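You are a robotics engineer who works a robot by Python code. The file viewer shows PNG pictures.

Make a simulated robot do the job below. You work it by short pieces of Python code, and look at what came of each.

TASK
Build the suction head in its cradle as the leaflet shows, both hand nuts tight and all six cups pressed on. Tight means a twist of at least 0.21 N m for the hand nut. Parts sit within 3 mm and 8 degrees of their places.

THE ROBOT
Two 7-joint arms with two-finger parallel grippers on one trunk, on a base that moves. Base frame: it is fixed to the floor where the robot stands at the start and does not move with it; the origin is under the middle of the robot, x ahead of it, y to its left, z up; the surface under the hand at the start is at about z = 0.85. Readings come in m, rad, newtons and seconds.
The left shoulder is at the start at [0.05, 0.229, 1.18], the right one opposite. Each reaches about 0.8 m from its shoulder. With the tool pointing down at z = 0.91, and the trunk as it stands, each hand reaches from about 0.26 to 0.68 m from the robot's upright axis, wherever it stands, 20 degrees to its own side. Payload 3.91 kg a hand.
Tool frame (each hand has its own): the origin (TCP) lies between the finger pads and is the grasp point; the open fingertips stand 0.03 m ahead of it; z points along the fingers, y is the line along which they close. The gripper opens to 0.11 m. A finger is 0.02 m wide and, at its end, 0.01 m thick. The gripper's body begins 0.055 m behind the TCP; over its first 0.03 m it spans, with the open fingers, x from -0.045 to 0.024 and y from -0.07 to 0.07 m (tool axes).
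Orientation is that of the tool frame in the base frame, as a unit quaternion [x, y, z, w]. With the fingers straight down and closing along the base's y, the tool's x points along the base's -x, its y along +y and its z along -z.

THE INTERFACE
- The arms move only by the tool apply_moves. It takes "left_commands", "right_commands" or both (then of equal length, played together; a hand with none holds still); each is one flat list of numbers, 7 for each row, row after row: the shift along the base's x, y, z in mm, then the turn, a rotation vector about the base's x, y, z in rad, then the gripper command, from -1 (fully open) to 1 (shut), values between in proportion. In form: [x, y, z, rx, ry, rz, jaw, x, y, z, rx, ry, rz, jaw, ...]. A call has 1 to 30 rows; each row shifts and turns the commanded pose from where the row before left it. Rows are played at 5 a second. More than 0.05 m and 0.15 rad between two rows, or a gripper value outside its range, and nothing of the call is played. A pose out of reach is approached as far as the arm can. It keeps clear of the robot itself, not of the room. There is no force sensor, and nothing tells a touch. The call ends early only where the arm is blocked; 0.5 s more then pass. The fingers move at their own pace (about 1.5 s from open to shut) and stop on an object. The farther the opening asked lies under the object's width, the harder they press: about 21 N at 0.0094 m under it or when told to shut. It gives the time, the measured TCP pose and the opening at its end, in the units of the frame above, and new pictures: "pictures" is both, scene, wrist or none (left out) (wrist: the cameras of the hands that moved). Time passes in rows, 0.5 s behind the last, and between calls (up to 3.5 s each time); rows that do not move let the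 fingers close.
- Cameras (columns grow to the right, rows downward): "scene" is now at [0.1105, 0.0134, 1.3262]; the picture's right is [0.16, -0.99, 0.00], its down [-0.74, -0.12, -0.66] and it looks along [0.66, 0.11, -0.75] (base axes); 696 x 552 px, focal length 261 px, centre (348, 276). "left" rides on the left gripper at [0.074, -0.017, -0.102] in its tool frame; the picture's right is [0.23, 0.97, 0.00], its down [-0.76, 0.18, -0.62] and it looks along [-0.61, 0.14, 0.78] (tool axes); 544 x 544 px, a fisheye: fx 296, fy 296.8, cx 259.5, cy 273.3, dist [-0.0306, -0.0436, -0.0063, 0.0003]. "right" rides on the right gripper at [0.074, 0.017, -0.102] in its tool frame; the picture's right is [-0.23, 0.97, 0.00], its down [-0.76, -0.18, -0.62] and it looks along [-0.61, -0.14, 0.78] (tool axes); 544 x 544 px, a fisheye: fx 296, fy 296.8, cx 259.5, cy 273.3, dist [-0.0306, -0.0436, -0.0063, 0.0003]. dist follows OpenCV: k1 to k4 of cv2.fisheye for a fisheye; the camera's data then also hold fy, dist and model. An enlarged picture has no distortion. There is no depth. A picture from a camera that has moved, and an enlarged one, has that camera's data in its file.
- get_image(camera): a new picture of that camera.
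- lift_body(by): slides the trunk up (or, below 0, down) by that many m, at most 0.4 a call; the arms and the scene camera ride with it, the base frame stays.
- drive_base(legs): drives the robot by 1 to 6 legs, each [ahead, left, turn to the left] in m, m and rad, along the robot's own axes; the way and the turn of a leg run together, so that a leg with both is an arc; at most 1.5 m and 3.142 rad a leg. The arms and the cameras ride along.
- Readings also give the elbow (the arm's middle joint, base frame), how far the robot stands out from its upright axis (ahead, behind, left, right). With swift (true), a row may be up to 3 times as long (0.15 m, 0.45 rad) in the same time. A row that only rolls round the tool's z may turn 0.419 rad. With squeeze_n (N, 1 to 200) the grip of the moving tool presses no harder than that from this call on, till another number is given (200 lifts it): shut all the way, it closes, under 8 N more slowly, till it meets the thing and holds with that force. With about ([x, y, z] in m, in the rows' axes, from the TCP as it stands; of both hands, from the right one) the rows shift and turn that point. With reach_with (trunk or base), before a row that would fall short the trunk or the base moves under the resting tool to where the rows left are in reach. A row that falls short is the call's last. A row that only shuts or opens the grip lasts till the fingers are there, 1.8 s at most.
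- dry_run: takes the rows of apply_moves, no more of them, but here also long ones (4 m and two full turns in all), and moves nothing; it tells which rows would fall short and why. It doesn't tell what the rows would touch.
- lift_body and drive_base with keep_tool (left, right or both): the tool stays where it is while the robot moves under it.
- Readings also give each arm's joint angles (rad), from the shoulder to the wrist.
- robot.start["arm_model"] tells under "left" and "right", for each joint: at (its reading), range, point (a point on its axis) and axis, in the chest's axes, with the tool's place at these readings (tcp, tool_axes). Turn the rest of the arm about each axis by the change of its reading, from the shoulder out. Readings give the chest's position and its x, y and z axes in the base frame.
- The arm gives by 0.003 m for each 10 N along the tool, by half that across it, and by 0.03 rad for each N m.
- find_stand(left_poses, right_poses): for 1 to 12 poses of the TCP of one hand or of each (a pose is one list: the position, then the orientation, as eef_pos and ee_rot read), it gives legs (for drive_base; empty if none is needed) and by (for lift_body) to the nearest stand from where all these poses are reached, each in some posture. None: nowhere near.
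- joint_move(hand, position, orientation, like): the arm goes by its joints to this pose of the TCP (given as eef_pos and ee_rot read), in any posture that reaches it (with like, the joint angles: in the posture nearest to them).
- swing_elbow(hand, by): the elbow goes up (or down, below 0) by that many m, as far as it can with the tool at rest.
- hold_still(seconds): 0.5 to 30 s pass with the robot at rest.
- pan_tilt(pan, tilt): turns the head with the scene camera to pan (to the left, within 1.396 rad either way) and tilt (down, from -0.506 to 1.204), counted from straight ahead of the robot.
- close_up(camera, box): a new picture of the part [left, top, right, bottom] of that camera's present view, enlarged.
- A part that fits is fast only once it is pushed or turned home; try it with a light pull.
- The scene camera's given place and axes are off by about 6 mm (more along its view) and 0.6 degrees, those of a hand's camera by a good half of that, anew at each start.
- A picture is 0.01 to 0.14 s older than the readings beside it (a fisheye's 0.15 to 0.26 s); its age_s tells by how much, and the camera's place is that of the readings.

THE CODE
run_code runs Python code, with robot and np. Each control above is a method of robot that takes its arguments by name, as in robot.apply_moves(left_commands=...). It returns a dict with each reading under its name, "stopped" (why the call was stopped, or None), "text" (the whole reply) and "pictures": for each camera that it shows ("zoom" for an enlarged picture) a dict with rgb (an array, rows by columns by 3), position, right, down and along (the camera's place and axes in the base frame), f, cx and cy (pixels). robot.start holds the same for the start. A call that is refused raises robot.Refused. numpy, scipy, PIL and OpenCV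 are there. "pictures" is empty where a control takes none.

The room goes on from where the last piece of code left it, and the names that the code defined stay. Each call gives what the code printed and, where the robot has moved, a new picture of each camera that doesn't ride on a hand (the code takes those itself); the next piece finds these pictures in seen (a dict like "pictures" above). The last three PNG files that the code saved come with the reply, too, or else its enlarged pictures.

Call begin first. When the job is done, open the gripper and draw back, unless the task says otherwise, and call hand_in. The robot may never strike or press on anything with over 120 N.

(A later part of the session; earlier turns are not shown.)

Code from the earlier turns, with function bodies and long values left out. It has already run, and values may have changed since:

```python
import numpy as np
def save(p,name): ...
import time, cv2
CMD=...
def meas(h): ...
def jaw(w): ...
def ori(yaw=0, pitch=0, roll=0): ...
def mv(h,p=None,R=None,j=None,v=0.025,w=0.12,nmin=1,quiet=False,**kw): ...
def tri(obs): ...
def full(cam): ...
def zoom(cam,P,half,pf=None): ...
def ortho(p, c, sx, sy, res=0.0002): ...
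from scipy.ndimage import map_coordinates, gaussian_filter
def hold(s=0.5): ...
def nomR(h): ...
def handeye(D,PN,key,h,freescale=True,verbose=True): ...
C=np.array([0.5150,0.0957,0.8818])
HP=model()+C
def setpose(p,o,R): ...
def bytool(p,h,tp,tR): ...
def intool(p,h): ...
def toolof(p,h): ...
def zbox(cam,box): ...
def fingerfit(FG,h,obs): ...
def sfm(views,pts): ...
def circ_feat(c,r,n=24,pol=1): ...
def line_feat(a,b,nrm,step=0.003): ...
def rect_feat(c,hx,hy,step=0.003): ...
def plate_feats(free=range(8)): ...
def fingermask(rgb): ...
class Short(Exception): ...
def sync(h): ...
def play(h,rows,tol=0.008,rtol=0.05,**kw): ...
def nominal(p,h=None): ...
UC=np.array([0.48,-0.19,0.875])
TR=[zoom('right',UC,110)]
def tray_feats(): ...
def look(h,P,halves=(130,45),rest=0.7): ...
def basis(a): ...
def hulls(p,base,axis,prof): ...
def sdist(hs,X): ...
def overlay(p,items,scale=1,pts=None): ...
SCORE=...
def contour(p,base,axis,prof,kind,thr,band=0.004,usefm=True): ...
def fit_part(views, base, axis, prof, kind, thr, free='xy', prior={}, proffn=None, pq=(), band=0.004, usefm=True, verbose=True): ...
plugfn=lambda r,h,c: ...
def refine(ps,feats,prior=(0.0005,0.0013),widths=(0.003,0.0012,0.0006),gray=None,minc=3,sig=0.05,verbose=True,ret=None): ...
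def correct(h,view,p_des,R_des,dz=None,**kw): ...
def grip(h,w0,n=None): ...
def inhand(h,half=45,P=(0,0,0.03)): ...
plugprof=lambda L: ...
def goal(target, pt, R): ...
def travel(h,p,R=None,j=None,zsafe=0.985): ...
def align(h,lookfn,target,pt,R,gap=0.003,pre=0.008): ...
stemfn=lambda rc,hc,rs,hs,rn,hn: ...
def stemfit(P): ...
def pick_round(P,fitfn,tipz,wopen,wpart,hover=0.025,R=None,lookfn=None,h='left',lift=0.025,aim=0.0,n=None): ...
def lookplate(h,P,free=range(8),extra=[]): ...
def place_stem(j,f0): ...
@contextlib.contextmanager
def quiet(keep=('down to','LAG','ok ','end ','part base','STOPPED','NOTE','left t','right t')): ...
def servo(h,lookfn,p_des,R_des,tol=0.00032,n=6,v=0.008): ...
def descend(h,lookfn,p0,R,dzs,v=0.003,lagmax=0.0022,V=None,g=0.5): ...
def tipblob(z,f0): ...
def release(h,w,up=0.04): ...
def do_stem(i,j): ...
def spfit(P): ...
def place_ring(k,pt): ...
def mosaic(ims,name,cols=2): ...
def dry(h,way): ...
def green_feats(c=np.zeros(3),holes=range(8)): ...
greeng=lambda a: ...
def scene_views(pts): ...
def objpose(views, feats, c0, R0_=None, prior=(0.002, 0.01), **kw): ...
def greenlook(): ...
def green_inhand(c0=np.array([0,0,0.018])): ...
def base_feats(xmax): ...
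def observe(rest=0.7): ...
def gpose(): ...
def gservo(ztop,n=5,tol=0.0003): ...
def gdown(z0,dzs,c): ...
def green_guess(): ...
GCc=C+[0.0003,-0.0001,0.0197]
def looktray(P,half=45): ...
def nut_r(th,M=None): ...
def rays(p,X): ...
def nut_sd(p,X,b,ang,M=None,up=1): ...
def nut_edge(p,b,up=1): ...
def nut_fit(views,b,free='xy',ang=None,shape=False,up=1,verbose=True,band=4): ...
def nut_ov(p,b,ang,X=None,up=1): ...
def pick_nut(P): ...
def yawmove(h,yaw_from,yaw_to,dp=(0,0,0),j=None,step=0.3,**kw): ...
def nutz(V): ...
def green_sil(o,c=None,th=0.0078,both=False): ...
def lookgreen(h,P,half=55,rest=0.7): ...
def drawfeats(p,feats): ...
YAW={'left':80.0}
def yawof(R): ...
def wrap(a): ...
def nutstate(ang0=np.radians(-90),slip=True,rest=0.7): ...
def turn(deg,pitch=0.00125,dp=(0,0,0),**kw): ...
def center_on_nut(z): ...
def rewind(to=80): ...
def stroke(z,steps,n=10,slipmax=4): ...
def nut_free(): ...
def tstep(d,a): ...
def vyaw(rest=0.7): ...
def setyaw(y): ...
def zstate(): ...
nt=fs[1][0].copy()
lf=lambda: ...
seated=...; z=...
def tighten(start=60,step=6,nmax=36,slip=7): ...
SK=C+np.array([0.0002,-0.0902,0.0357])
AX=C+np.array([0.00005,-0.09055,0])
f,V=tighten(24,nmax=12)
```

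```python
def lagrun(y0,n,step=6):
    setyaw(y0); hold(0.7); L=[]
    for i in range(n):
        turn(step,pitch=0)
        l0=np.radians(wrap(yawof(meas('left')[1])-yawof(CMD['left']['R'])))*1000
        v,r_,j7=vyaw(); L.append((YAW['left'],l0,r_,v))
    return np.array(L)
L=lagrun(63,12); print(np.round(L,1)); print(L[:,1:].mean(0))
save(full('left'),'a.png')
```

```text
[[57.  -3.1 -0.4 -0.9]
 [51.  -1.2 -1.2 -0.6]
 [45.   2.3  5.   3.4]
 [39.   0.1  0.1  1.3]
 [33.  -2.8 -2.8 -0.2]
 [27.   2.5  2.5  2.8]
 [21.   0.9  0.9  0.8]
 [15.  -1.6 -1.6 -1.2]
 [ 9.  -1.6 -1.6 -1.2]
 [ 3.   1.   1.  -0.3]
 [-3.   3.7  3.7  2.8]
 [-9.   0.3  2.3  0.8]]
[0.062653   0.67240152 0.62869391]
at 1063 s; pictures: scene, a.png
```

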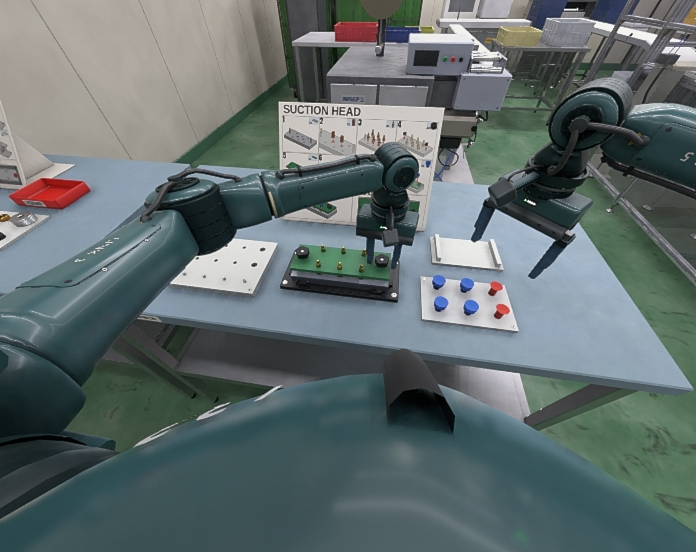

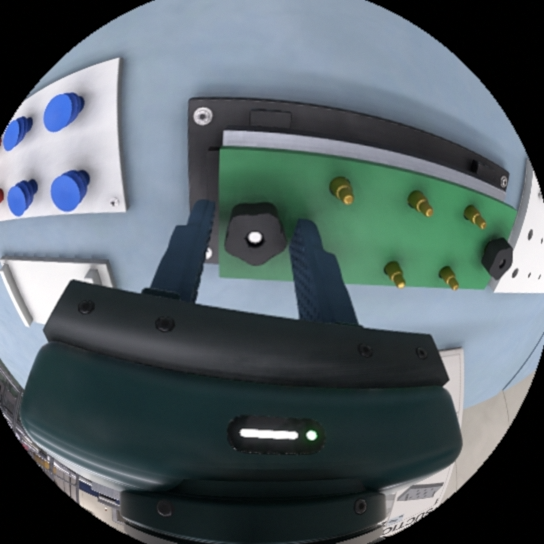

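```python
def tighten2(start=40,step=4,nmax=14,slip=4,off=18):
    rewind(start); f,V=nut_free()
    yw=start+((np.degrees(f[1])+90+off-start)+18)%36-18; setyaw(yw)
    f=center_on_nut(C[2]+0.0197)
    mv('left',j=jaw(0.034),quiet=True); mv('left',j=1,quiet=True,squeeze_n=200); hold(1.0)
    V,nbw,lag,a=nutstate(np.pi-(f[1]-np.radians(YAW['left']))); a_start=a
    for i in range(nmax):
        V,lag,a=tstep(step,a)
        if lag>0.016 or abs(a-a_start)>slip: break
    mv('left',j=jaw(0.042),quiet=True); return nut_free()
f,V=tighten2(); save(V[0],'a.png')
```

```text
free nut z 19.61 ang 6.9
free nut z 19.66 ang 7.0 off [-0.23  0.17  0.12]
yaw 43 nut [ -0.18 -90.31  19.55] cmd-act [ 1.1 -1.6 -3.2] lag mrad -0.4 / 0.4 in hand ang 215.9 [-0.    0.13] w 0.0288
yaw 39 lag: end of call 12.6, rest 5.6, by vision 5.3 | in hand 215.9 world 3.5 w 0.0288 [ -0.29 -90.36  19.65]
yaw 35 lag: end of call 14.1, rest 10.3, by vision 8.2 | in hand 215.8 world 71.7 w 0.0288 [ -0.38 -90.39  19.83]
yaw 31 lag: end of call 13.0, rest 6.7, by vision 6.3 | in hand 215.5 world 67.9 w 0.0288 [ -0.14 -90.35  19.48]
yaw 27 lag: end of call 14.5, rest 6.7, by vision 7.9 | in hand 215.4 world 64.1 w 0.0288 [ -0.09 -90.33  19.38]
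yaw 23 lag: end of call 8.6, rest 2.3, by vision 2.2 | in hand 215.0 world 60.2 w 0.0288 [  0.03 -90.33  19.39]
yaw 19 lag: end of call 15.2, rest 7.0, by vision 7.1 | in hand 214.9 world 56.6 w 0.0288 [  0.06 -90.35  19.33]
yaw 15 lag: end of call 14.3, rest 8.1, by vision 7.9 | in hand 214.8 world 52.7 w 0.0288 [  0.09 -90.38  19.26]
yaw 11 lag: end of call 15.4, rest 9.5, by vision 8.5 | in hand 214.6 world 48.9 w 0.0288 [  0.16 -90.41  19.28]
yaw 7 lag: end of call 15.0, rest 9.0, by vision 8.7 | in hand 214.4 world 45.1 w 0.0289 [  0.18 -90.47  19.31]
yaw 3 lag: end of call 16.8, rest 10.8, by vision 10.2 | in hand 214.2 world 41.4 w 0.0289 [  0.23 -90.46  19.32]
yaw -1 lag: end of call 16.6, rest 8.6, by vision 10.5 | in hand 214.0 world 37.7 w 0.0289 [  0.33 -90.37  19.2 ]
yaw -5 lag: end of call 14.4, rest 4.4, by vision 4.6 | in hand 213.6 world 33.7 w 0.0289 [  0.38 -90.45  19.22]
yaw -9 lag: end of call 12.0, rest 4.1, by vision 4.2 | in hand 213.2 world 30.1 w 0.0289 [  0.45 -90.53  19.23]
yaw -13 lag: end of call 17.7, rest 5.6, by vision 8.1 | in hand 212.7 world 26.8 w 0.0286 [  0.43 -90.56  19.29]
free nut z 19.52 ang 26.6
at 1088 s; pictures: scene, a.png
```

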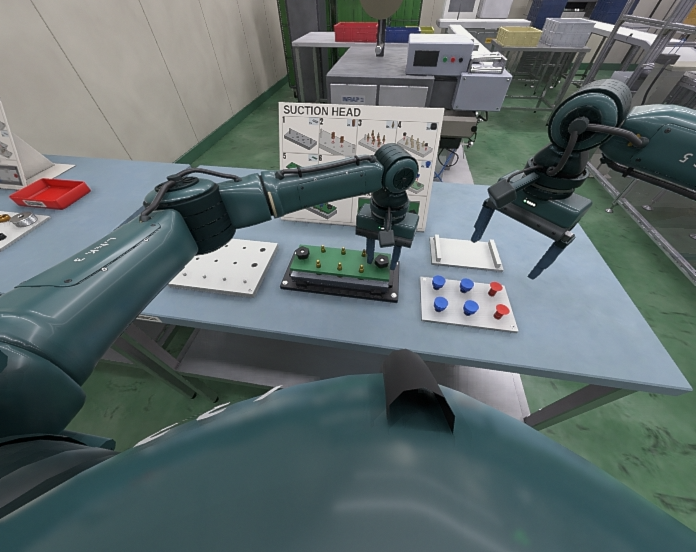

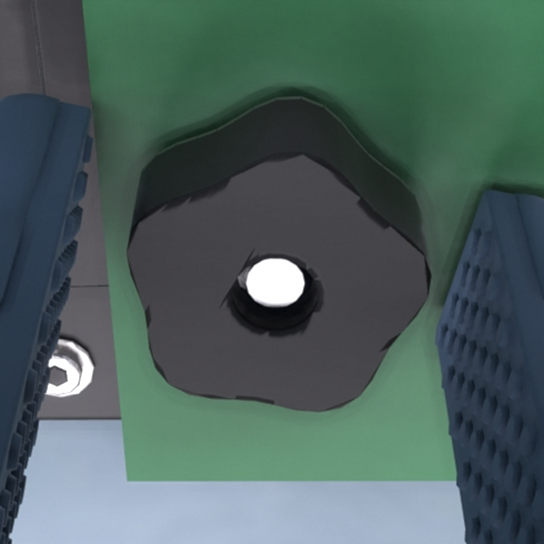

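```python
ANG1=f[1]
mv('left',CMD['left']['p']+[0,0,0.05],v=0.008,quiet=True)
SK=C+np.array([-0.0002,0.08945,0.0357]); AX=C+np.array([-0.0005,0.08955,0])
mv('left',CMD['left']['p']+[0,0.18,0],quiet=True); setyaw(50)
with quiet(): V=servo('left',lambda:lookgreen('left',SK),goal([AX[0],AX[1],C[2]+0.045],nt,ori(YAW['left'])),ori(YAW['left']),tol=0.0008)
mv('left',CMD['left']['p']-[0,0,0.025],v=0.006,quiet=True)
L=lagrun(50,5,4); print('baseline',L[:,1:].mean(0))
f,V=tighten2(50,nmax=19); ANG2=f[1]; save(V[0],'a.png')
```

```text
ok  [ 0.39 -0.34  0.4 ] [-1.9  0.2  4. ]
baseline [2.99098141 3.51766339 4.74768322]
free nut z 20.08 ang 17.9
free nut z 20.19 ang 18.0 off [-0.    0.2  -0.46]
yaw 54 nut [-0.69 89.45 20.11] cmd-act [ 0.7 -1.4 -2.3] lag mrad 6.4 / 4.2 in hand ang 216.0 [-0.2  -0.02] w 0.0288
yaw 50 lag: end of call 13.2, rest 8.8, by vision 9.4 | in hand 216.0 world 14.2 w 0.0288 [-0.72 89.45 20.11]
yaw 46 lag: end of call 15.0, rest 8.7, by vision 11.5 | in hand 216.0 world 10.3 w 0.0288 [-0.77 89.47 20.16]
yaw 42 lag: end of call 18.4, rest 9.5, by vision 11.5 | in hand 215.9 world 6.4 w 0.0288 [-0.9  89.29 20.32]
yaw 38 lag: end of call 15.4, rest 4.6, by vision 4.8 | in hand 215.8 world 2.1 w 0.0288 [-1.16 89.04 20.7 ]
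yaw 34 lag: end of call 11.8, rest 5.5, by vision 7.9 | in hand 215.8 world 70.3 w 0.0288 [-1.54 88.78 21.24]
yaw 30 lag: end of call 12.6, rest 4.4, by vision 6.2 | in hand 215.9 world 66.1 w 0.0288 [-0.79 89.49 20.03]
yaw 26 lag: end of call 16.5, rest 10.2, by vision 11.5 | in hand 215.9 world 62.4 w 0.0288 [-0.81 89.43 20.03]
yaw 22 lag: end of call 16.4, rest 10.5, by vision 11.8 | in hand 215.6 world 58.7 w 0.0288 [-0.83 89.43 20.11]
yaw 18 lag: end of call 13.3, rest 7.0, by vision 10.0 | in hand 215.3 world 54.9 w 0.0288 [-0.8  89.37 20.17]
yaw 14 lag: end of call 8.4, rest 6.1, by vision 8.3 | in hand 215.0 world 51.1 w 0.0288 [-0.81 89.41 20.28]
yaw 10 lag: end of call 19.7, rest 7.7, by vision 12.9 | in hand 214.5 world 47.9 w 0.0289 [-0.68 89.45 20.17]
yaw 6 lag: end of call 17.4, rest 7.3, by vision 12.6 | in hand 214.2 world 44.2 w 0.0289 [-0.68 89.49 20.25]
yaw 2 lag: end of call 17.1, rest 9.1, by vision 14.2 | in hand 213.9 world 40.6 w 0.0289 [-0.72 89.45 20.23]
yaw -2 lag: end of call 20.9, rest 10.9, by vision 14.4 | in hand 213.7 world 36.8 w 0.0289 [-0.69 89.45 20.23]
yaw -6 lag: end of call 10.7, rest 4.7, by vision 7.9 | in hand 213.0 world 33.1 w 0.0287 [-0.54 89.51 20.27]
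yaw -10 lag: end of call 16.4, rest 6.3, by vision 9.9 | in hand 212.9 world 29.3 w 0.0287 [-0.56 89.46 20.3 ]
yaw -14 lag: end of call 17.8, rest 11.8, by vision 14.9 | in hand 212.6 world 25.9 w 0.0287 [-0.49 89.46 20.22]
yaw -18 lag: end of call 10.9, rest 5.0, by vision 7.7 | in hand 209.1 world 25.0 w 0.0289 [-0.03 89.35 20.24]
free nut z 19.98 ang 25.0
at 1137 s; pictures: scene, a.png
```

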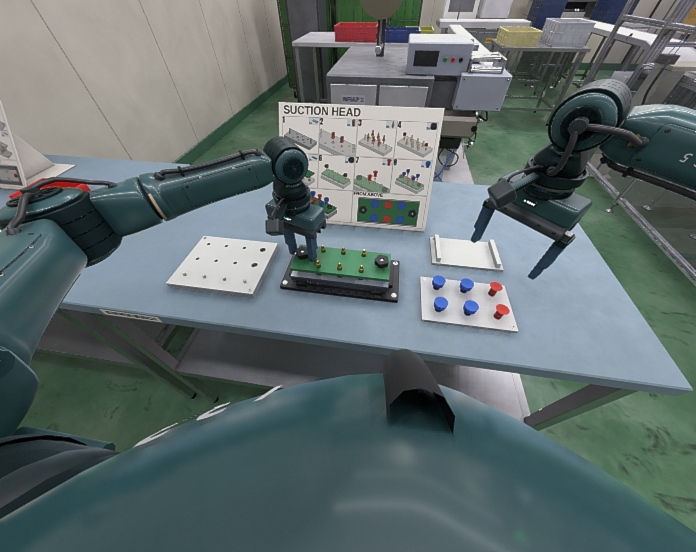

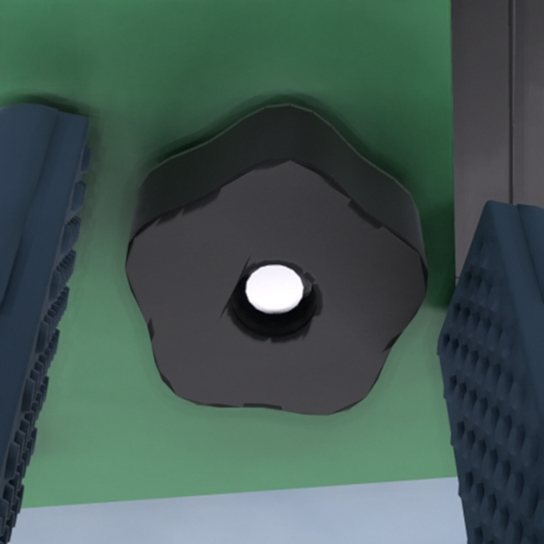

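```python
mv('left',CMD['left']['p']+[0,0,0.06],v=0.008,quiet=True)
mv('left',(0.43,0.33,1.03),ori(0),j=-1); YAW['left']=0
UV=[nominal(p) for p in TR]
mosaic(UV,'a.png',3)
pts={'A':{0:(48,221),2:(181,470)},'B':{0:(491,100),2:(80,34)},'C':{2:(430,10),0:(489,374)},'D':{0:(145,444),2:(398,464)},
     'r1':{0:(134,288),2:(218,445)},'r2':{0:(180,410),2:(345,441)},'b1':{0:(272,255),2:(198,324)},'b2':{0:(301,385),2:(345,318)},'b3':{0:(421,216),2:(168,156)},'b4':{0:(428,357),2:(345,145)}}
for n,d in pts.items():
    X,e=tri([(UV[i],*uv) for i,uv in d.items()]); print(n,np.round(X*1000,1),e)
save(zoom('scene',UC,50),'b.png')
```

```text
left t=1141.1 pos [ 431.4  332.4 1033.2] err [1.4 2.4 3.2] rerr(mrad) [ 0.  2. -0.] w 110.1
A [ 415.6 -277.8  856.8] [np.float64(0.17), np.float64(0.17)]
B [415.9 -88.2 855.3] [np.float64(0.01), np.float64(0.01)]
C [535.2 -88.2 857.7] [np.float64(0.25), np.float64(0.25)]
D [ 535.2 -278.2  857.3] [np.float64(0.23), np.float64(0.23)]
r1 [ 444.8 -243.7  882.9] [np.float64(0.02), np.float64(0.02)]
r2 [ 505.3 -243.6  883.4] [np.float64(0.09), np.float64(0.09)]
b1 [ 445.3 -183.4  882.3] [np.float64(0.17), np.float64(0.17)]
b2 [ 505.6 -183.1  883.4] [np.float64(0.0), np.float64(0.0)]
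b3 [ 444.9 -122.7  881.4] [np.float64(0.06), np.float64(0.06)]
b4 [ 506.1 -122.9  881. ] [np.float64(0.3), np.float64(0.3)]
at 1141 s; pictures: scene, a.png, b.png
```

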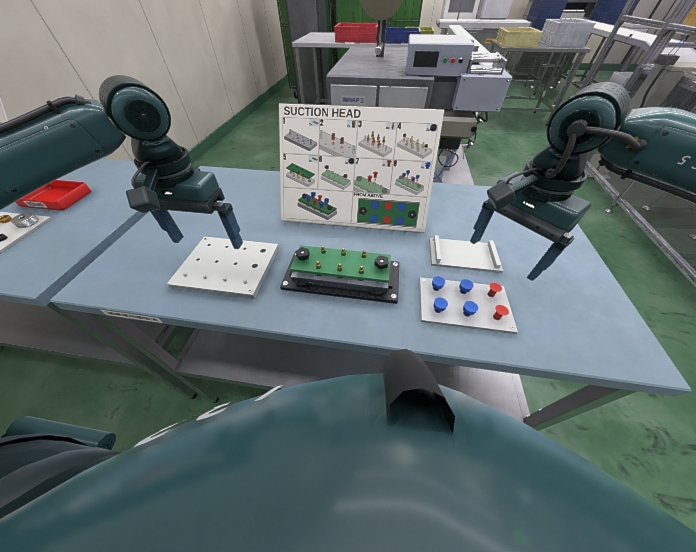

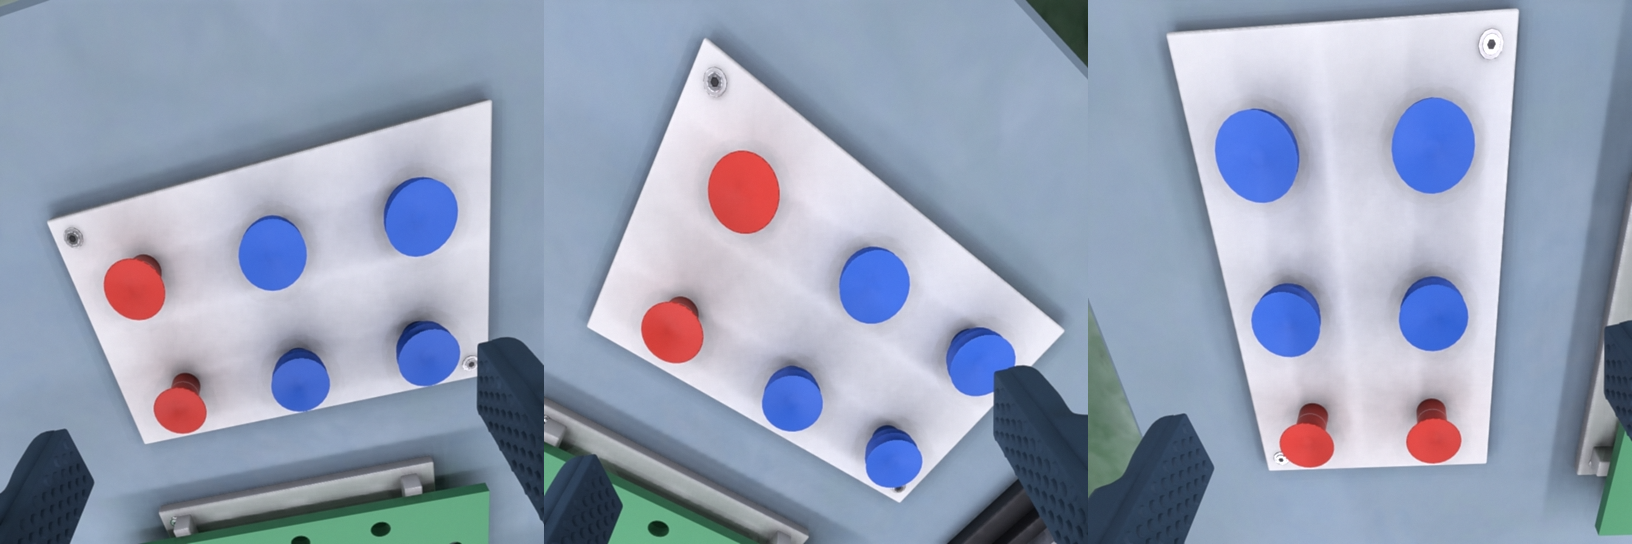

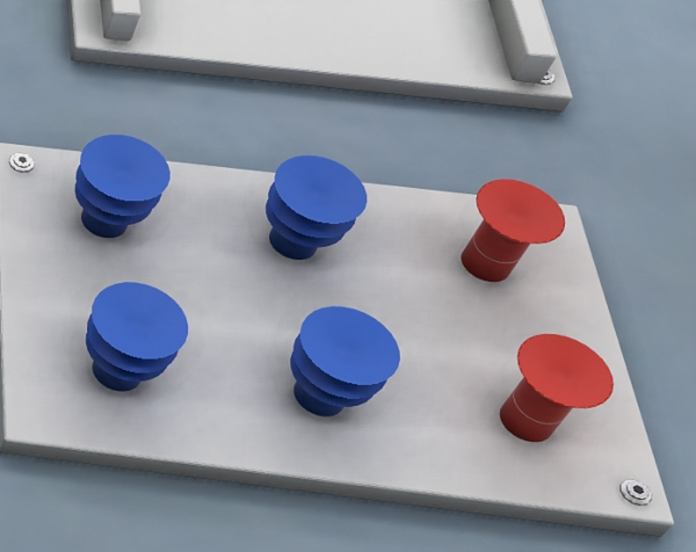

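```python
UCN=np.array([0.4754,-0.1831,0.8575])
CP={n:UCN+np.array([dx,dy,0])/1000 for n,(dx,dy) in dict(r1=(-30,-60),r2=(30,-60),b1=(-30,0),b2=(30,0),b3=(-30,60),b4=(30,60)).items()}
def cuptray_feats(): return rect_feat(UCN,0.0597,0.0948)
def lookcups(P,half=50,extra=()):
    V=look('right',P,(half,)+tuple(extra)+((UCN+[-0.04,-0.075,0],65),(UCN+[-0.04,0.075,0],65),(UCN+[0.03,-0.075,0],55),(UCN+[0.03,0.075,0],55)))
    return refine(V,cuptray_feats())
A=np.array([0,0,0.013])
mv('right',(0.42,-0.213,0.95),ori(0,-15),j=-1)
Va=lookcups(CP['r2']+A,35,[(CP['b2']+A,35)])
mv('right',(0.47,-0.213,0.95),ori(0))
Vb=lookcups(CP['r2']+A,40,[(CP['b2']+A,40)])
mv('right',(0.55,-0.213,0.95),ori(0))
Vc=lookcups(CP['r2']+A,45,[(CP['b2']+A,45)])
mosaic([Va[0],Vb[0],Vc[0],Va[1],Vb[1],Vc[1]],'a.png',3)
```

```text
right t=1142.9 pos [ 422.2 -212.8  950.9] err [2.2 0.2 0.9] rerr(mrad) [-0.8  5.2  5.9] w 109.8
refine n=219 inl=186 med=0.038mm dq [ 0.1 -0.4  0.7  1.1  2.  -0.1]
right t=1144.6 pos [ 470.  -213.   949.9] err [ 0.   0.  -0.1] rerr(mrad) [2. 2. 2.] w 109.8
refine n=208 inl=155 med=0.046mm dq [ 0.9 -0.2  1.2  1.5  1.   0.4]
right t=1146.5 pos [ 551.6 -215.1  952.3] err [ 1.6 -2.1  2.3] rerr(mrad) [2. 2. 2.] w 109.8
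refine n=328 inl=217 med=0.080mm dq [ 0.2 -0.   0.1  1.4 -0.6  1.6]
at 1147 s; pictures: scene, a.png
```

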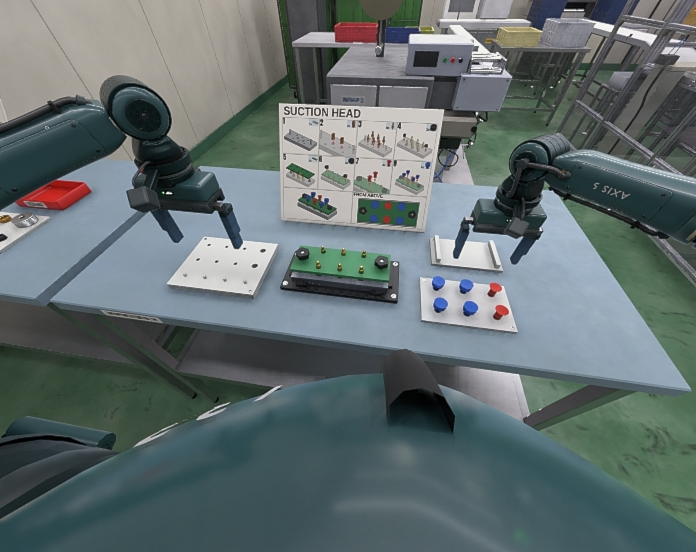

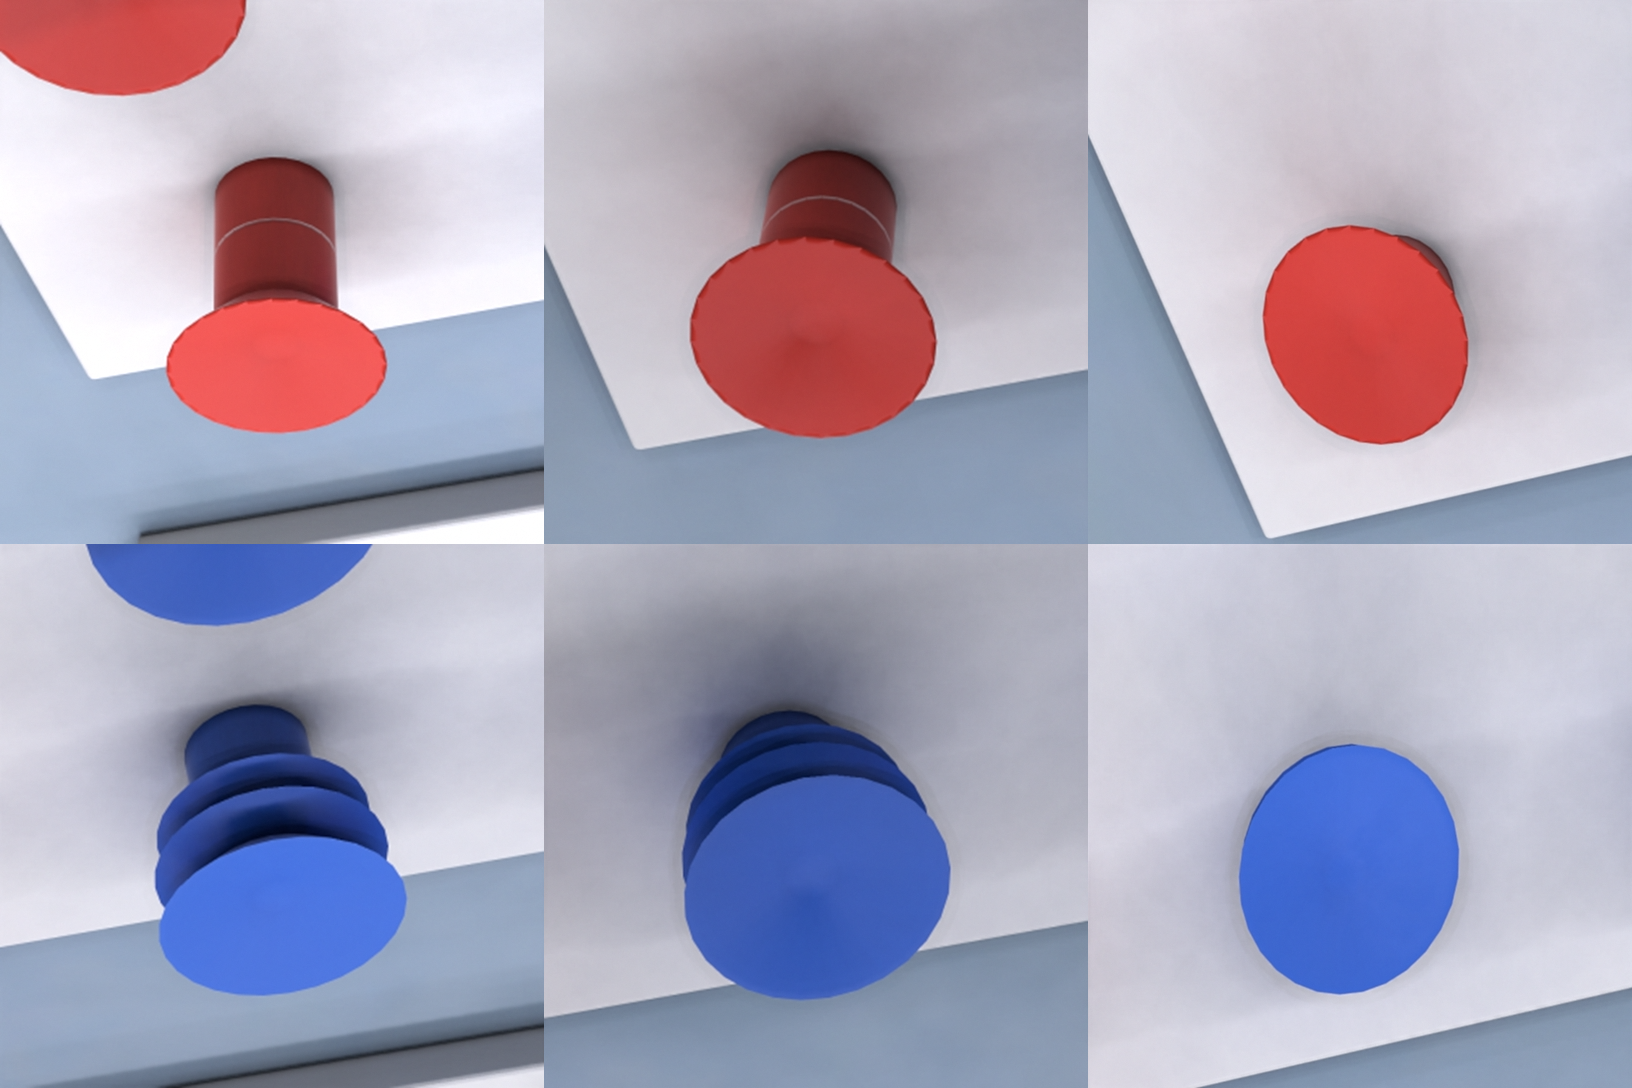

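```python
SCORE['red']=lambda a:(a[...,0]-a[...,1])/(a.mean(2)+30)*100
SCORE['blue']=lambda a:(a[...,2]-0.5*a[...,1]-0.5*a[...,0])/(a.mean(2)+30)*100
for v in (Va[0],Va[1]):
    k='red' if v is Va[0] else 'blue'; s=SCORE[k](v['rgb'].astype(float)); print(k,np.round(s[100:520:20,272]))
redfn=lambda rn,hf,R,H:[(0,rn),(hf,rn),(H-0.3,R),(H,R)]
b,ax,RED,X1=fit_part([Va[0],Vb[0],Vc[0]],CP['r2'],[0,0,1],None,'red',35,'xy',proffn=redfn,pq=(7,20,12,26),usefm=False)
bluefn=lambda rn,h1,r1,h2,r2,R,H:[(0,rn),(h1-3,rn),(h1,r1),((h1+h2)/2,8),(h2,r2),((h2+H)/2-1,8),(H-0.3,R),(H,R)]
b2,ax,BLUE,X2=fit_part([Va[1],Vb[1],Vc[1]],CP['b2'],[0,0,1],None,'blue',55,'xy',proffn=bluefn,pq=(7,13,12,18,13,13.5,26),usefm=False)
mosaic([overlay(v[0],[(b,ax,RED)],1,X) for v,X in zip((Va,Vb,Vc),X1)]+[overlay(v[1],[(b2,ax,BLUE)],1,X) for v,X in zip((Va,Vb,Vc),X2)],'a.png',3)
```

```text
red [ 2.  3.  3. 77. 77. 76. 50. 77. 77. 73. 98. 93. 91. 89. 88. 88. 87. -8. -8. -8. -9.]
blue [ 7.  8.  8. 11. 62. 59. 80. 55. 78. 72. 77. 78. 78. 74. 74. 73. 72. 73. 17. 16. 16.]
fit n [781, 792, 614] med 0.54 px base [ 505.55 -243.19  857.5 ] axis [0. 0. 1.] [ 7.22 30.36 12.89 27.34]
fit n [806, 789, 666] med 0.48 px base [ 505.49 -183.16  857.5 ] axis [0. 0. 1.] [ 6.81 13.46 12.27 19.49 13.3  13.83 27.5 ]
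at 1147 s; pictures: a.png
```

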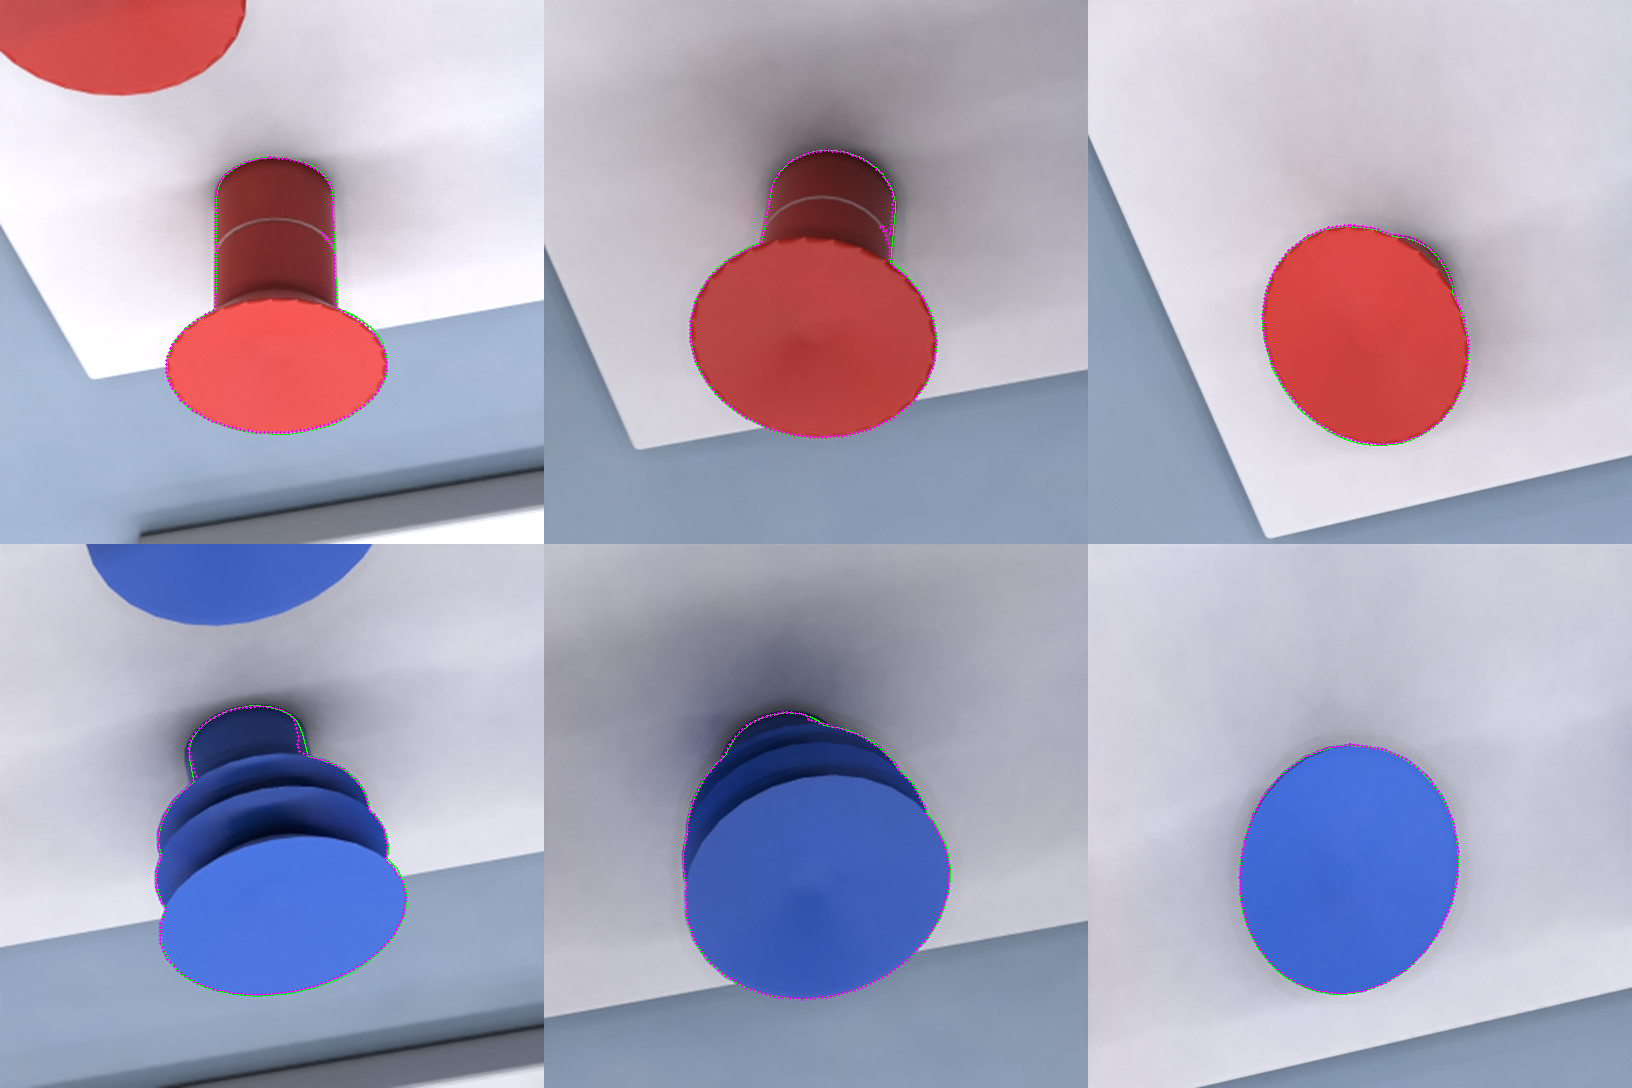

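```python
RED=[(0,7.15),(22.5,7.15),(27.0,12.89),(27.35,12.89)]
for j in (2,5):
    dry('right',[((HP[j][0],0.0,1.0),ori(0)),((HP[j][0],HP[j][1],1.0),ori(0)),((HP[j][0],HP[j][1],0.95),ori(0))])
def cupfit(P,kind,free='xy'):
    prof,thr=(RED,35) if kind=='red' else (BLUE,55)
    def f(v):
        r=fit_part(v,P,[0,0,1],prof,kind,thr,free,usefm=False); assert len(r[3][0])>250,'cup not seen'; return r
    return f
def fingermask(rgb):
    a=cv2.GaussianBlur(rgb.astype(np.float32),(0,0),1.5); R_,G_,B_=a[...,0],a[...,1],a[...,2]
    m=((B_>1.45*R_+3)&(B_<150)&(G_>1.15*R_)&(R_<75)&(G_>0.6*B_))
    m=cv2.morphologyEx(m.astype(np.uint8),cv2.MORPH_OPEN,np.ones((5,5)))
    return cv2.dilate(m,np.ones((9,9)))>0
P=CP['r2']
with quiet(): bt,im0,zi0=pick_round(P,cupfit(P,'red'),UCN[2]+0.013,0.040,0.026,hover=0.025,aim=0.015,lookfn=lambda A:lookcups(A,55),h='right',lift=0.02)
hold(0.7); zi=inhand('right',55,(0,0,0.025))
f0=fit_part(zi0,bt,[0,0,-1],RED,'red',35,'xyab'); f=fit_part(zi,bt,[0,0,-1],RED,'red',35,'xyab')
mosaic([im0,overlay(zi0,[f0[:3]],1,f0[3][0]),overlay(zi,[f[:3]],1,f[3][0]),zoom('scene',meas('right')[0]-[0,0,0.035],25)],'a.png',2)
```

```text
every row is in reach
right hand would fall short: row 2, 3 (row 2: joint 2 at its end (1 is at the shoulder); short by 0.018 m and 0.0 rad; no clear posture reaches the last pose from here; it does with the base 0.1 m ahead and 0.0 to the left; it does with the tool turned by [0.524, 0.0, 0.0] rad about the base axes; with reach_with the robot looks for a place from which the rows are in reach)
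part base in tool [-0.54 -0.1  42.93] tip z 870.42
right t=1156.4 pos [ 504.  -244.7  900.8] err [ 1.3 -1.3  1.2] rerr(mrad) [-1.   1.   7.1] w 24.5
fit n [708] med 0.61 px base [-0.4   0.27 42.93] axis [-0.008 -0.009 -1.   ] []
fit n [703] med 0.54 px base [-0.41  0.32 42.93] axis [-0.009 -0.01  -1.   ] []
at 1158 s; pictures: scene, a.png
```

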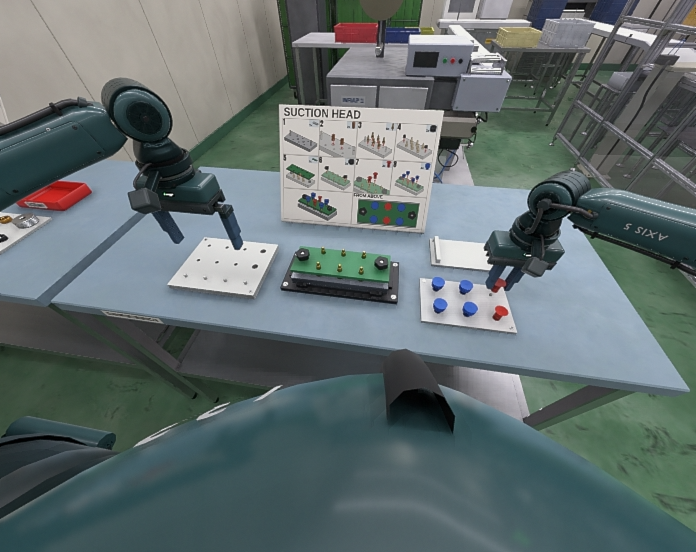

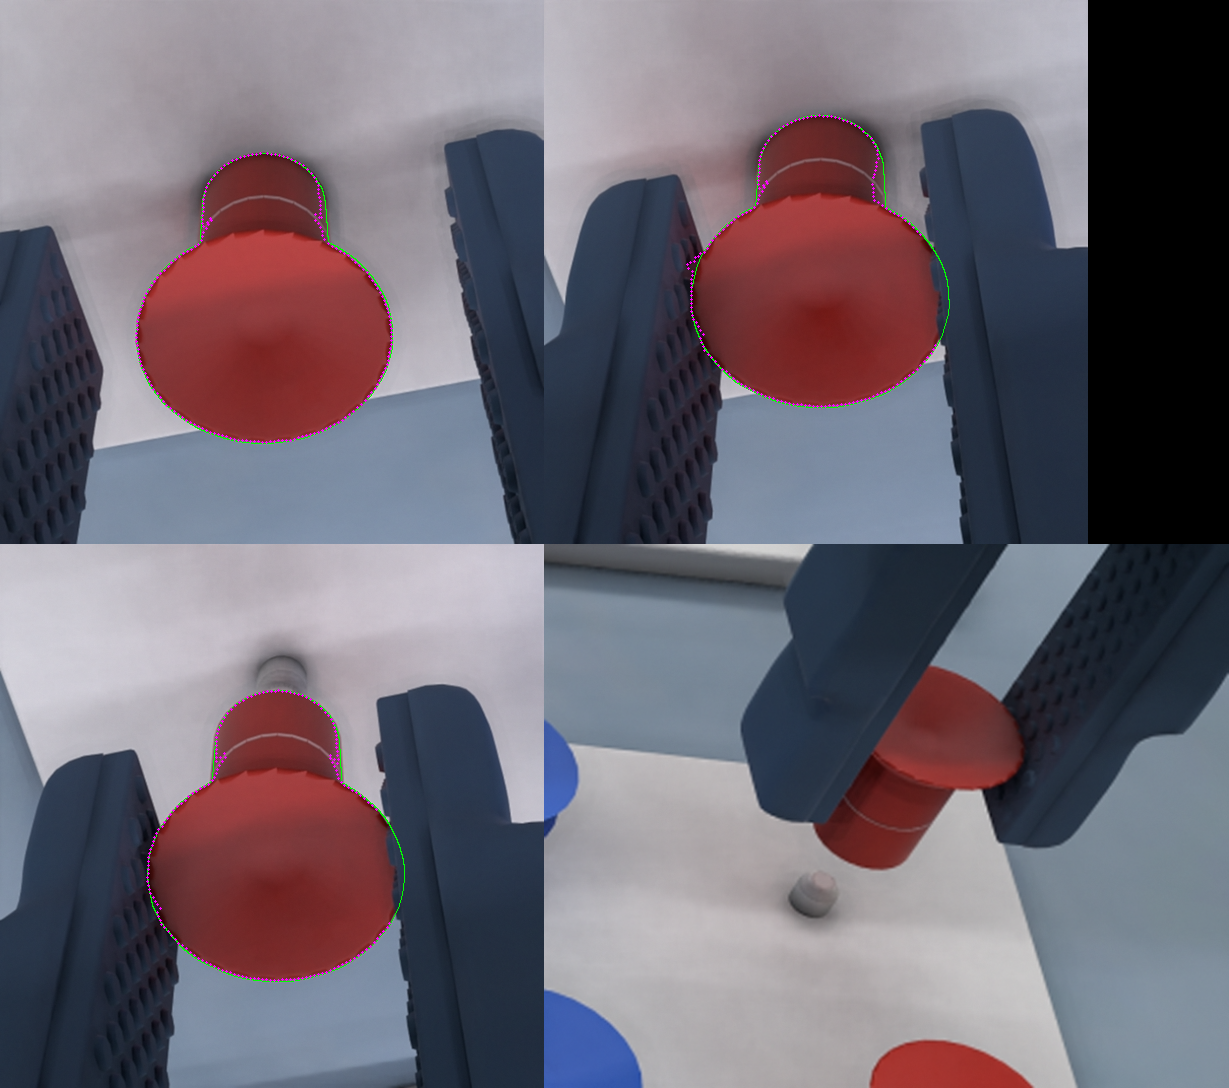

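```python
SCORE['notgreen']=lambda a:(a[...,0]-a[...,1])/(a.mean(2)+30)*100
NIP=[(19.7,5.0),(27.1,5.0),(28.1,4.0),(28.1,3.35),(35.6,3.35),(37.1,1.85)]
def lookgreenR(P,half=55,rest=0.7):
    h='right'
    if rest: hold(rest)
    V=look(h,P,(half,(GCc+[-0.03,-0.085,0],60),(GCc+[-0.03,0.085,0],60),([P[0]-0.01,P[1],GCc[2]],100)),rest=0); o=V[0]['position']
    return refine(V,green_sil(o),gray=greeng,prior=(0.0008,0.0013),widths=(0.003,0.0012,0.0006),minc=5)
def nipfit(v,j):
    return fit_part(v,HP[j],[0,0,1],NIP,'notgreen',-25,'xy',band=0.002)
j=4
travel('right',(HP[j][0],HP[j][1],0.995),ori(0),zsafe=0.995)
V=lookgreenR(HP[j]+[0,0,0.03],40)
fn=nipfit(V[0],j); print(np.round((fn[0]-HP[j])*1000,2))
zi=inhand('right',55,(0,0,0.025)); f=fit_part(zi,bt,[0,0,-1],RED,'red',35,'xyab')
mosaic([overlay(V[0],[fn[:3]],1,fn[3][0])]+[drawfeats(v,green_sil(V[0]['position'])) for v in V[1:]],'a.png',2)
```

```text
refine n=309 inl=304 med=0.027mm dq [-1.2 -1.8  1.1 -1.1  0.6  7.9]
fit n [415] med 1.44 px base [539.81  95.99 881.8 ] axis [0. 0. 1.] []
[-0.19  0.29  0.  ]
fit n [697] med 0.62 px base [-0.39  0.33 42.93] axis [-0.01  -0.011 -1.   ] []
at 1164 s; pictures: scene, a.png
```

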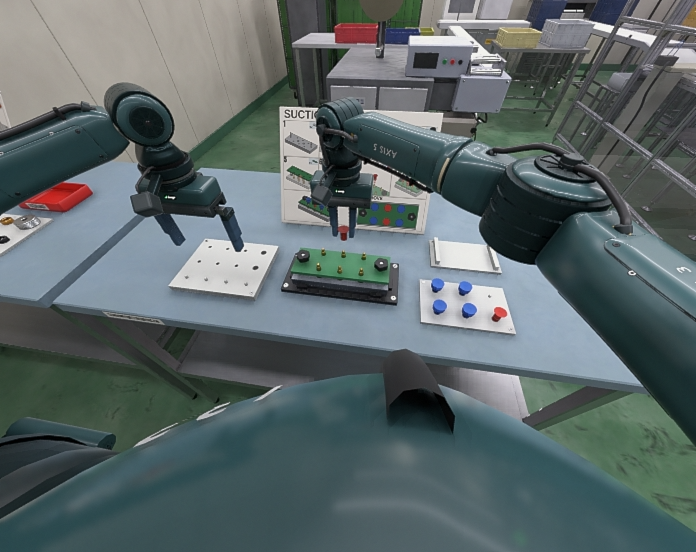

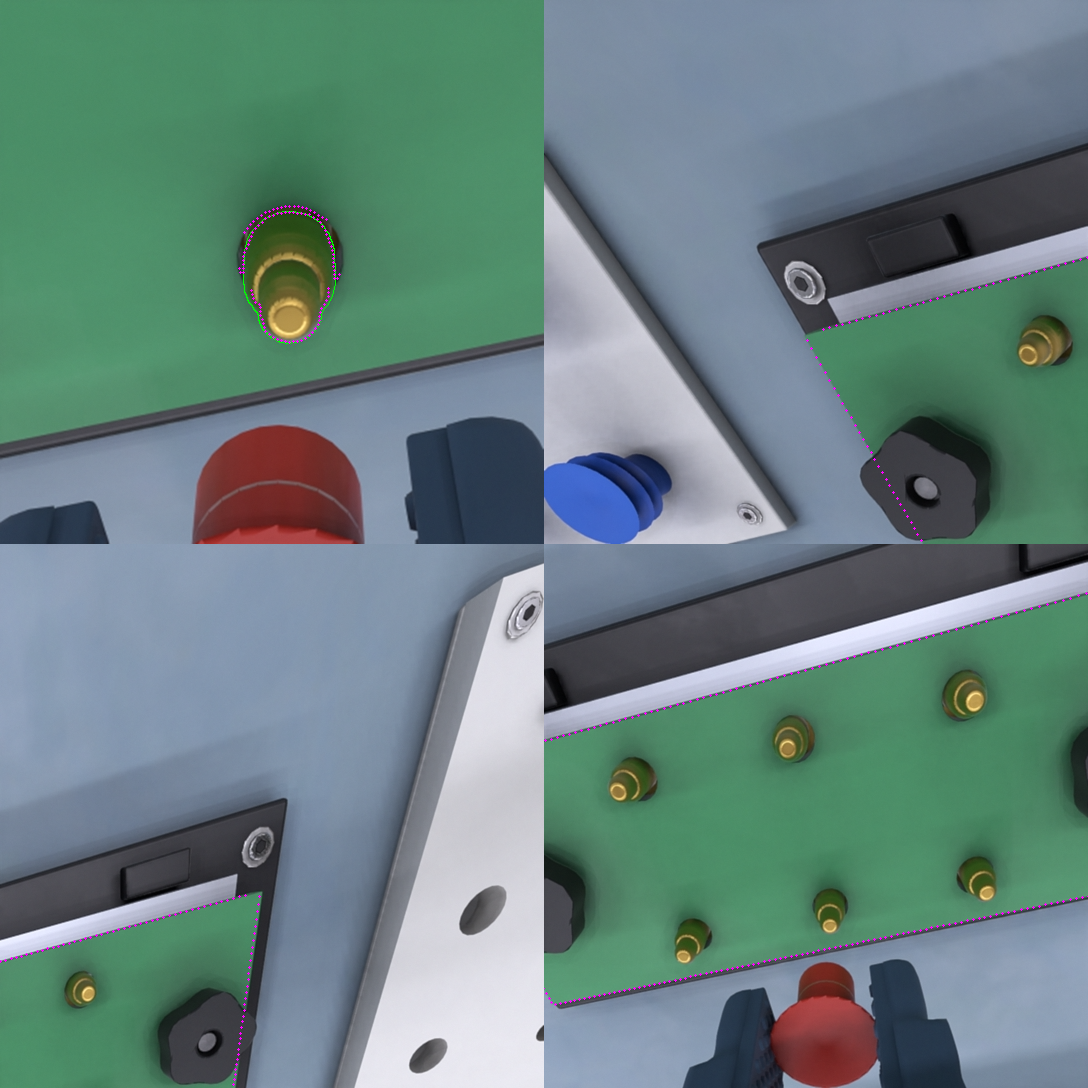

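```python
def niptop(v,j):
    P=HP[j]+[0,0,0.0371]; im,G=ortho(v,P,0.008,0.008,0.00005); a=gaussian_filter(im.astype(float),(2,2,0)); s=a[...,0]
    m=(s>0.5*(s.max()+np.median(s))).astype(np.uint8); m=cv2.morphologyEx(m,cv2.MORPH_CLOSE,np.ones((25,25)))
    n,lab,st,cen=cv2.connectedComponentsWithStats(m); k=lab[80,80] or 1+np.argmax(st[1:,4])
    d=cv2.distanceTransform((lab==k).astype(np.uint8),cv2.DIST_L2,5); y,x=np.argwhere(d>0.9*d.max()).mean(0)
    return G[int(round(y)),int(round(x))],d.max()*0.05
c,r_=niptop(V[0],j); print('top',np.round((c-HP[j])*1000,2),r_)
T=np.array([(c[0]+fn[0][0])/2,(c[1]+fn[0][1])/2,C[2]+0.0371]); ct=f[0].copy(); R=ori(0)
lf=lambda:lookgreenR(T)
with quiet():
    V,p0=align('right',lf,T,ct,R,gap=0.003,pre=0.008); hov=V[0]
    V,ok=descend('right',lf,p0,R,[0.004,0.002,0.002,0.0015,0.0015,0.0015],V=V,lagmax=0.0018,v=0.002)
def cupz(V,kind,ct):
    prof,thr=(RED,35) if kind=='red' else (BLUE,55)
    z=intool(V[0],'right'); tp,tR=toolof(V[0],'right')
    with quiet(()): f=fit_part(z,ct,[0,0,-1],prof,kind,thr,'yzab',prior={'a':3,'b':3})
    print('cup base',np.round((tp+tR.apply(f[0])-C)*1000,2),'slip',np.round((f[0]-ct)*1000,2),'axis',np.round(f[1][:2],3)); return overlay(z,[f[:3]],1,f[3][0])
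mosaic([hov,cupz(V,'red',ct),zoom('scene',T,22)],'a.png',3)
```

```text
top [-0.13  0.13 37.1 ] 1.96969
  ok  [-0.15 -0.08 -0.64] [-4.5 -2.4 -2.6]
  down to [539.74  95.44 960.86] err [ 0.29 -0.14  0.04] [1.4 0.7 1.4] w 0.0245
  down to [539.64  95.61 960.29] err [0.18 0.03 1.47] [0.9 0.1 2.2] w 0.0245
  down to [539.63  95.51 959.07] err [ 0.17 -0.06  2.25] [3.1 0.2 2.8] w 0.0245
  LAG
cup base [25.01 -0.28 32.67] slip [ 0.   -0.56  1.68] axis [-0.047 -0.001]
at 1172 s; pictures: scene, a.png
```

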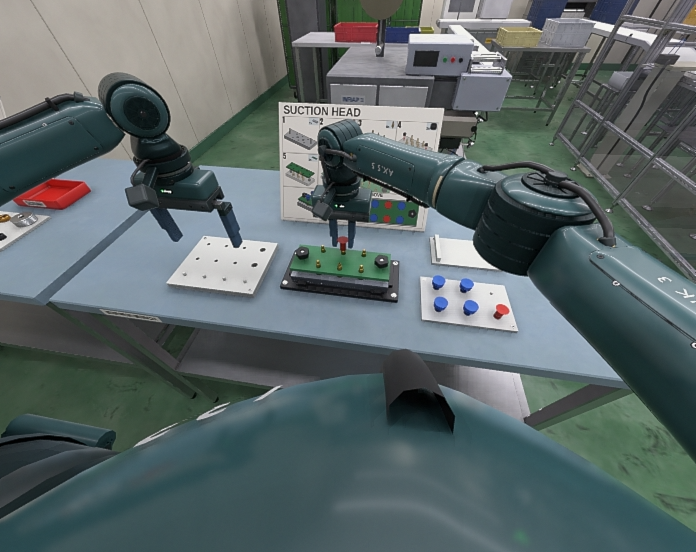

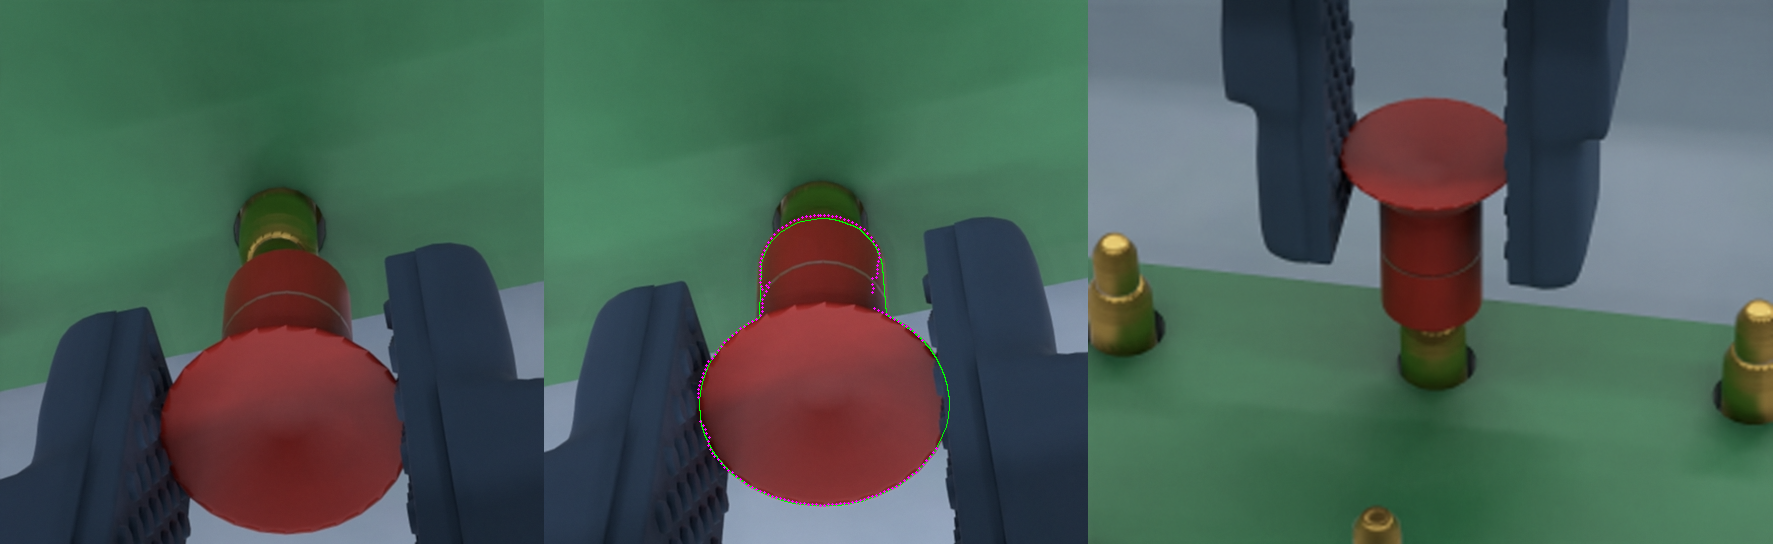

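```python
mv('left',(0.43,0.29,1.0),ori(-58,-35))
def obsviews(P,half=22):
    LV=look('left',P,(half,(GCc+[0,0.07,0],70),(GCc+[0,-0.05,0],50)))
    LV=refine(LV,green_sil(LV[0]['position']),gray=greeng,prior=(0.001,0.002),widths=(0.004,0.0015,0.0007),minc=5)
    SV=scene_views([(P,14),(GCc+[0,0.06,0],38),(GCc+[0,-0.06,0],38)])
    SV=refine(SV,green_sil(SV[0]['position']),gray=greeng,prior=(0.002,0.004),widths=(0.005,0.002,0.001),minc=5)
    return LV,SV
def cup3(T,kind,z0,right=True,half=30):
    prof,thr=(RED,35) if kind=='red' else (BLUE,55)
    b0=np.array([T[0],T[1],C[2]+z0])
    with quiet(()):
        LV,SV=obsviews(b0+[0,0,0.01],half); vs=[LV[0],SV[0]]
        if right: vs.append(lookgreenR(b0+[0,0,0.012],rest=0)[0])
        f=fit_part(vs,b0,[0,0,1],prof,kind,thr,'xyzab')
    print('cup base rel. nipple axis',np.round((f[0]-[T[0],T[1],C[2]])*1000,2),'axis',np.round(f[1][:2],3),[len(X) for X in f[3]])
    return f,[overlay(v,[f[:3]],1,X) for v,X in zip(vs,f[3])]
f3,ims=cup3(T,'red',0.034); mosaic(ims,'a.png',3)
```

```text
left t=1174.1 pos [ 430.1  291.4 1004. ] err [0.1 1.4 4. ] rerr(mrad) [ 0.9 -4.9  2. ] w 110.1
cup base rel. nipple axis [-0.64 -0.07 33.25] axis [ 0.061 -0.011] [233, 561, 663]
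at 1175 s; pictures: scene, a.png
```

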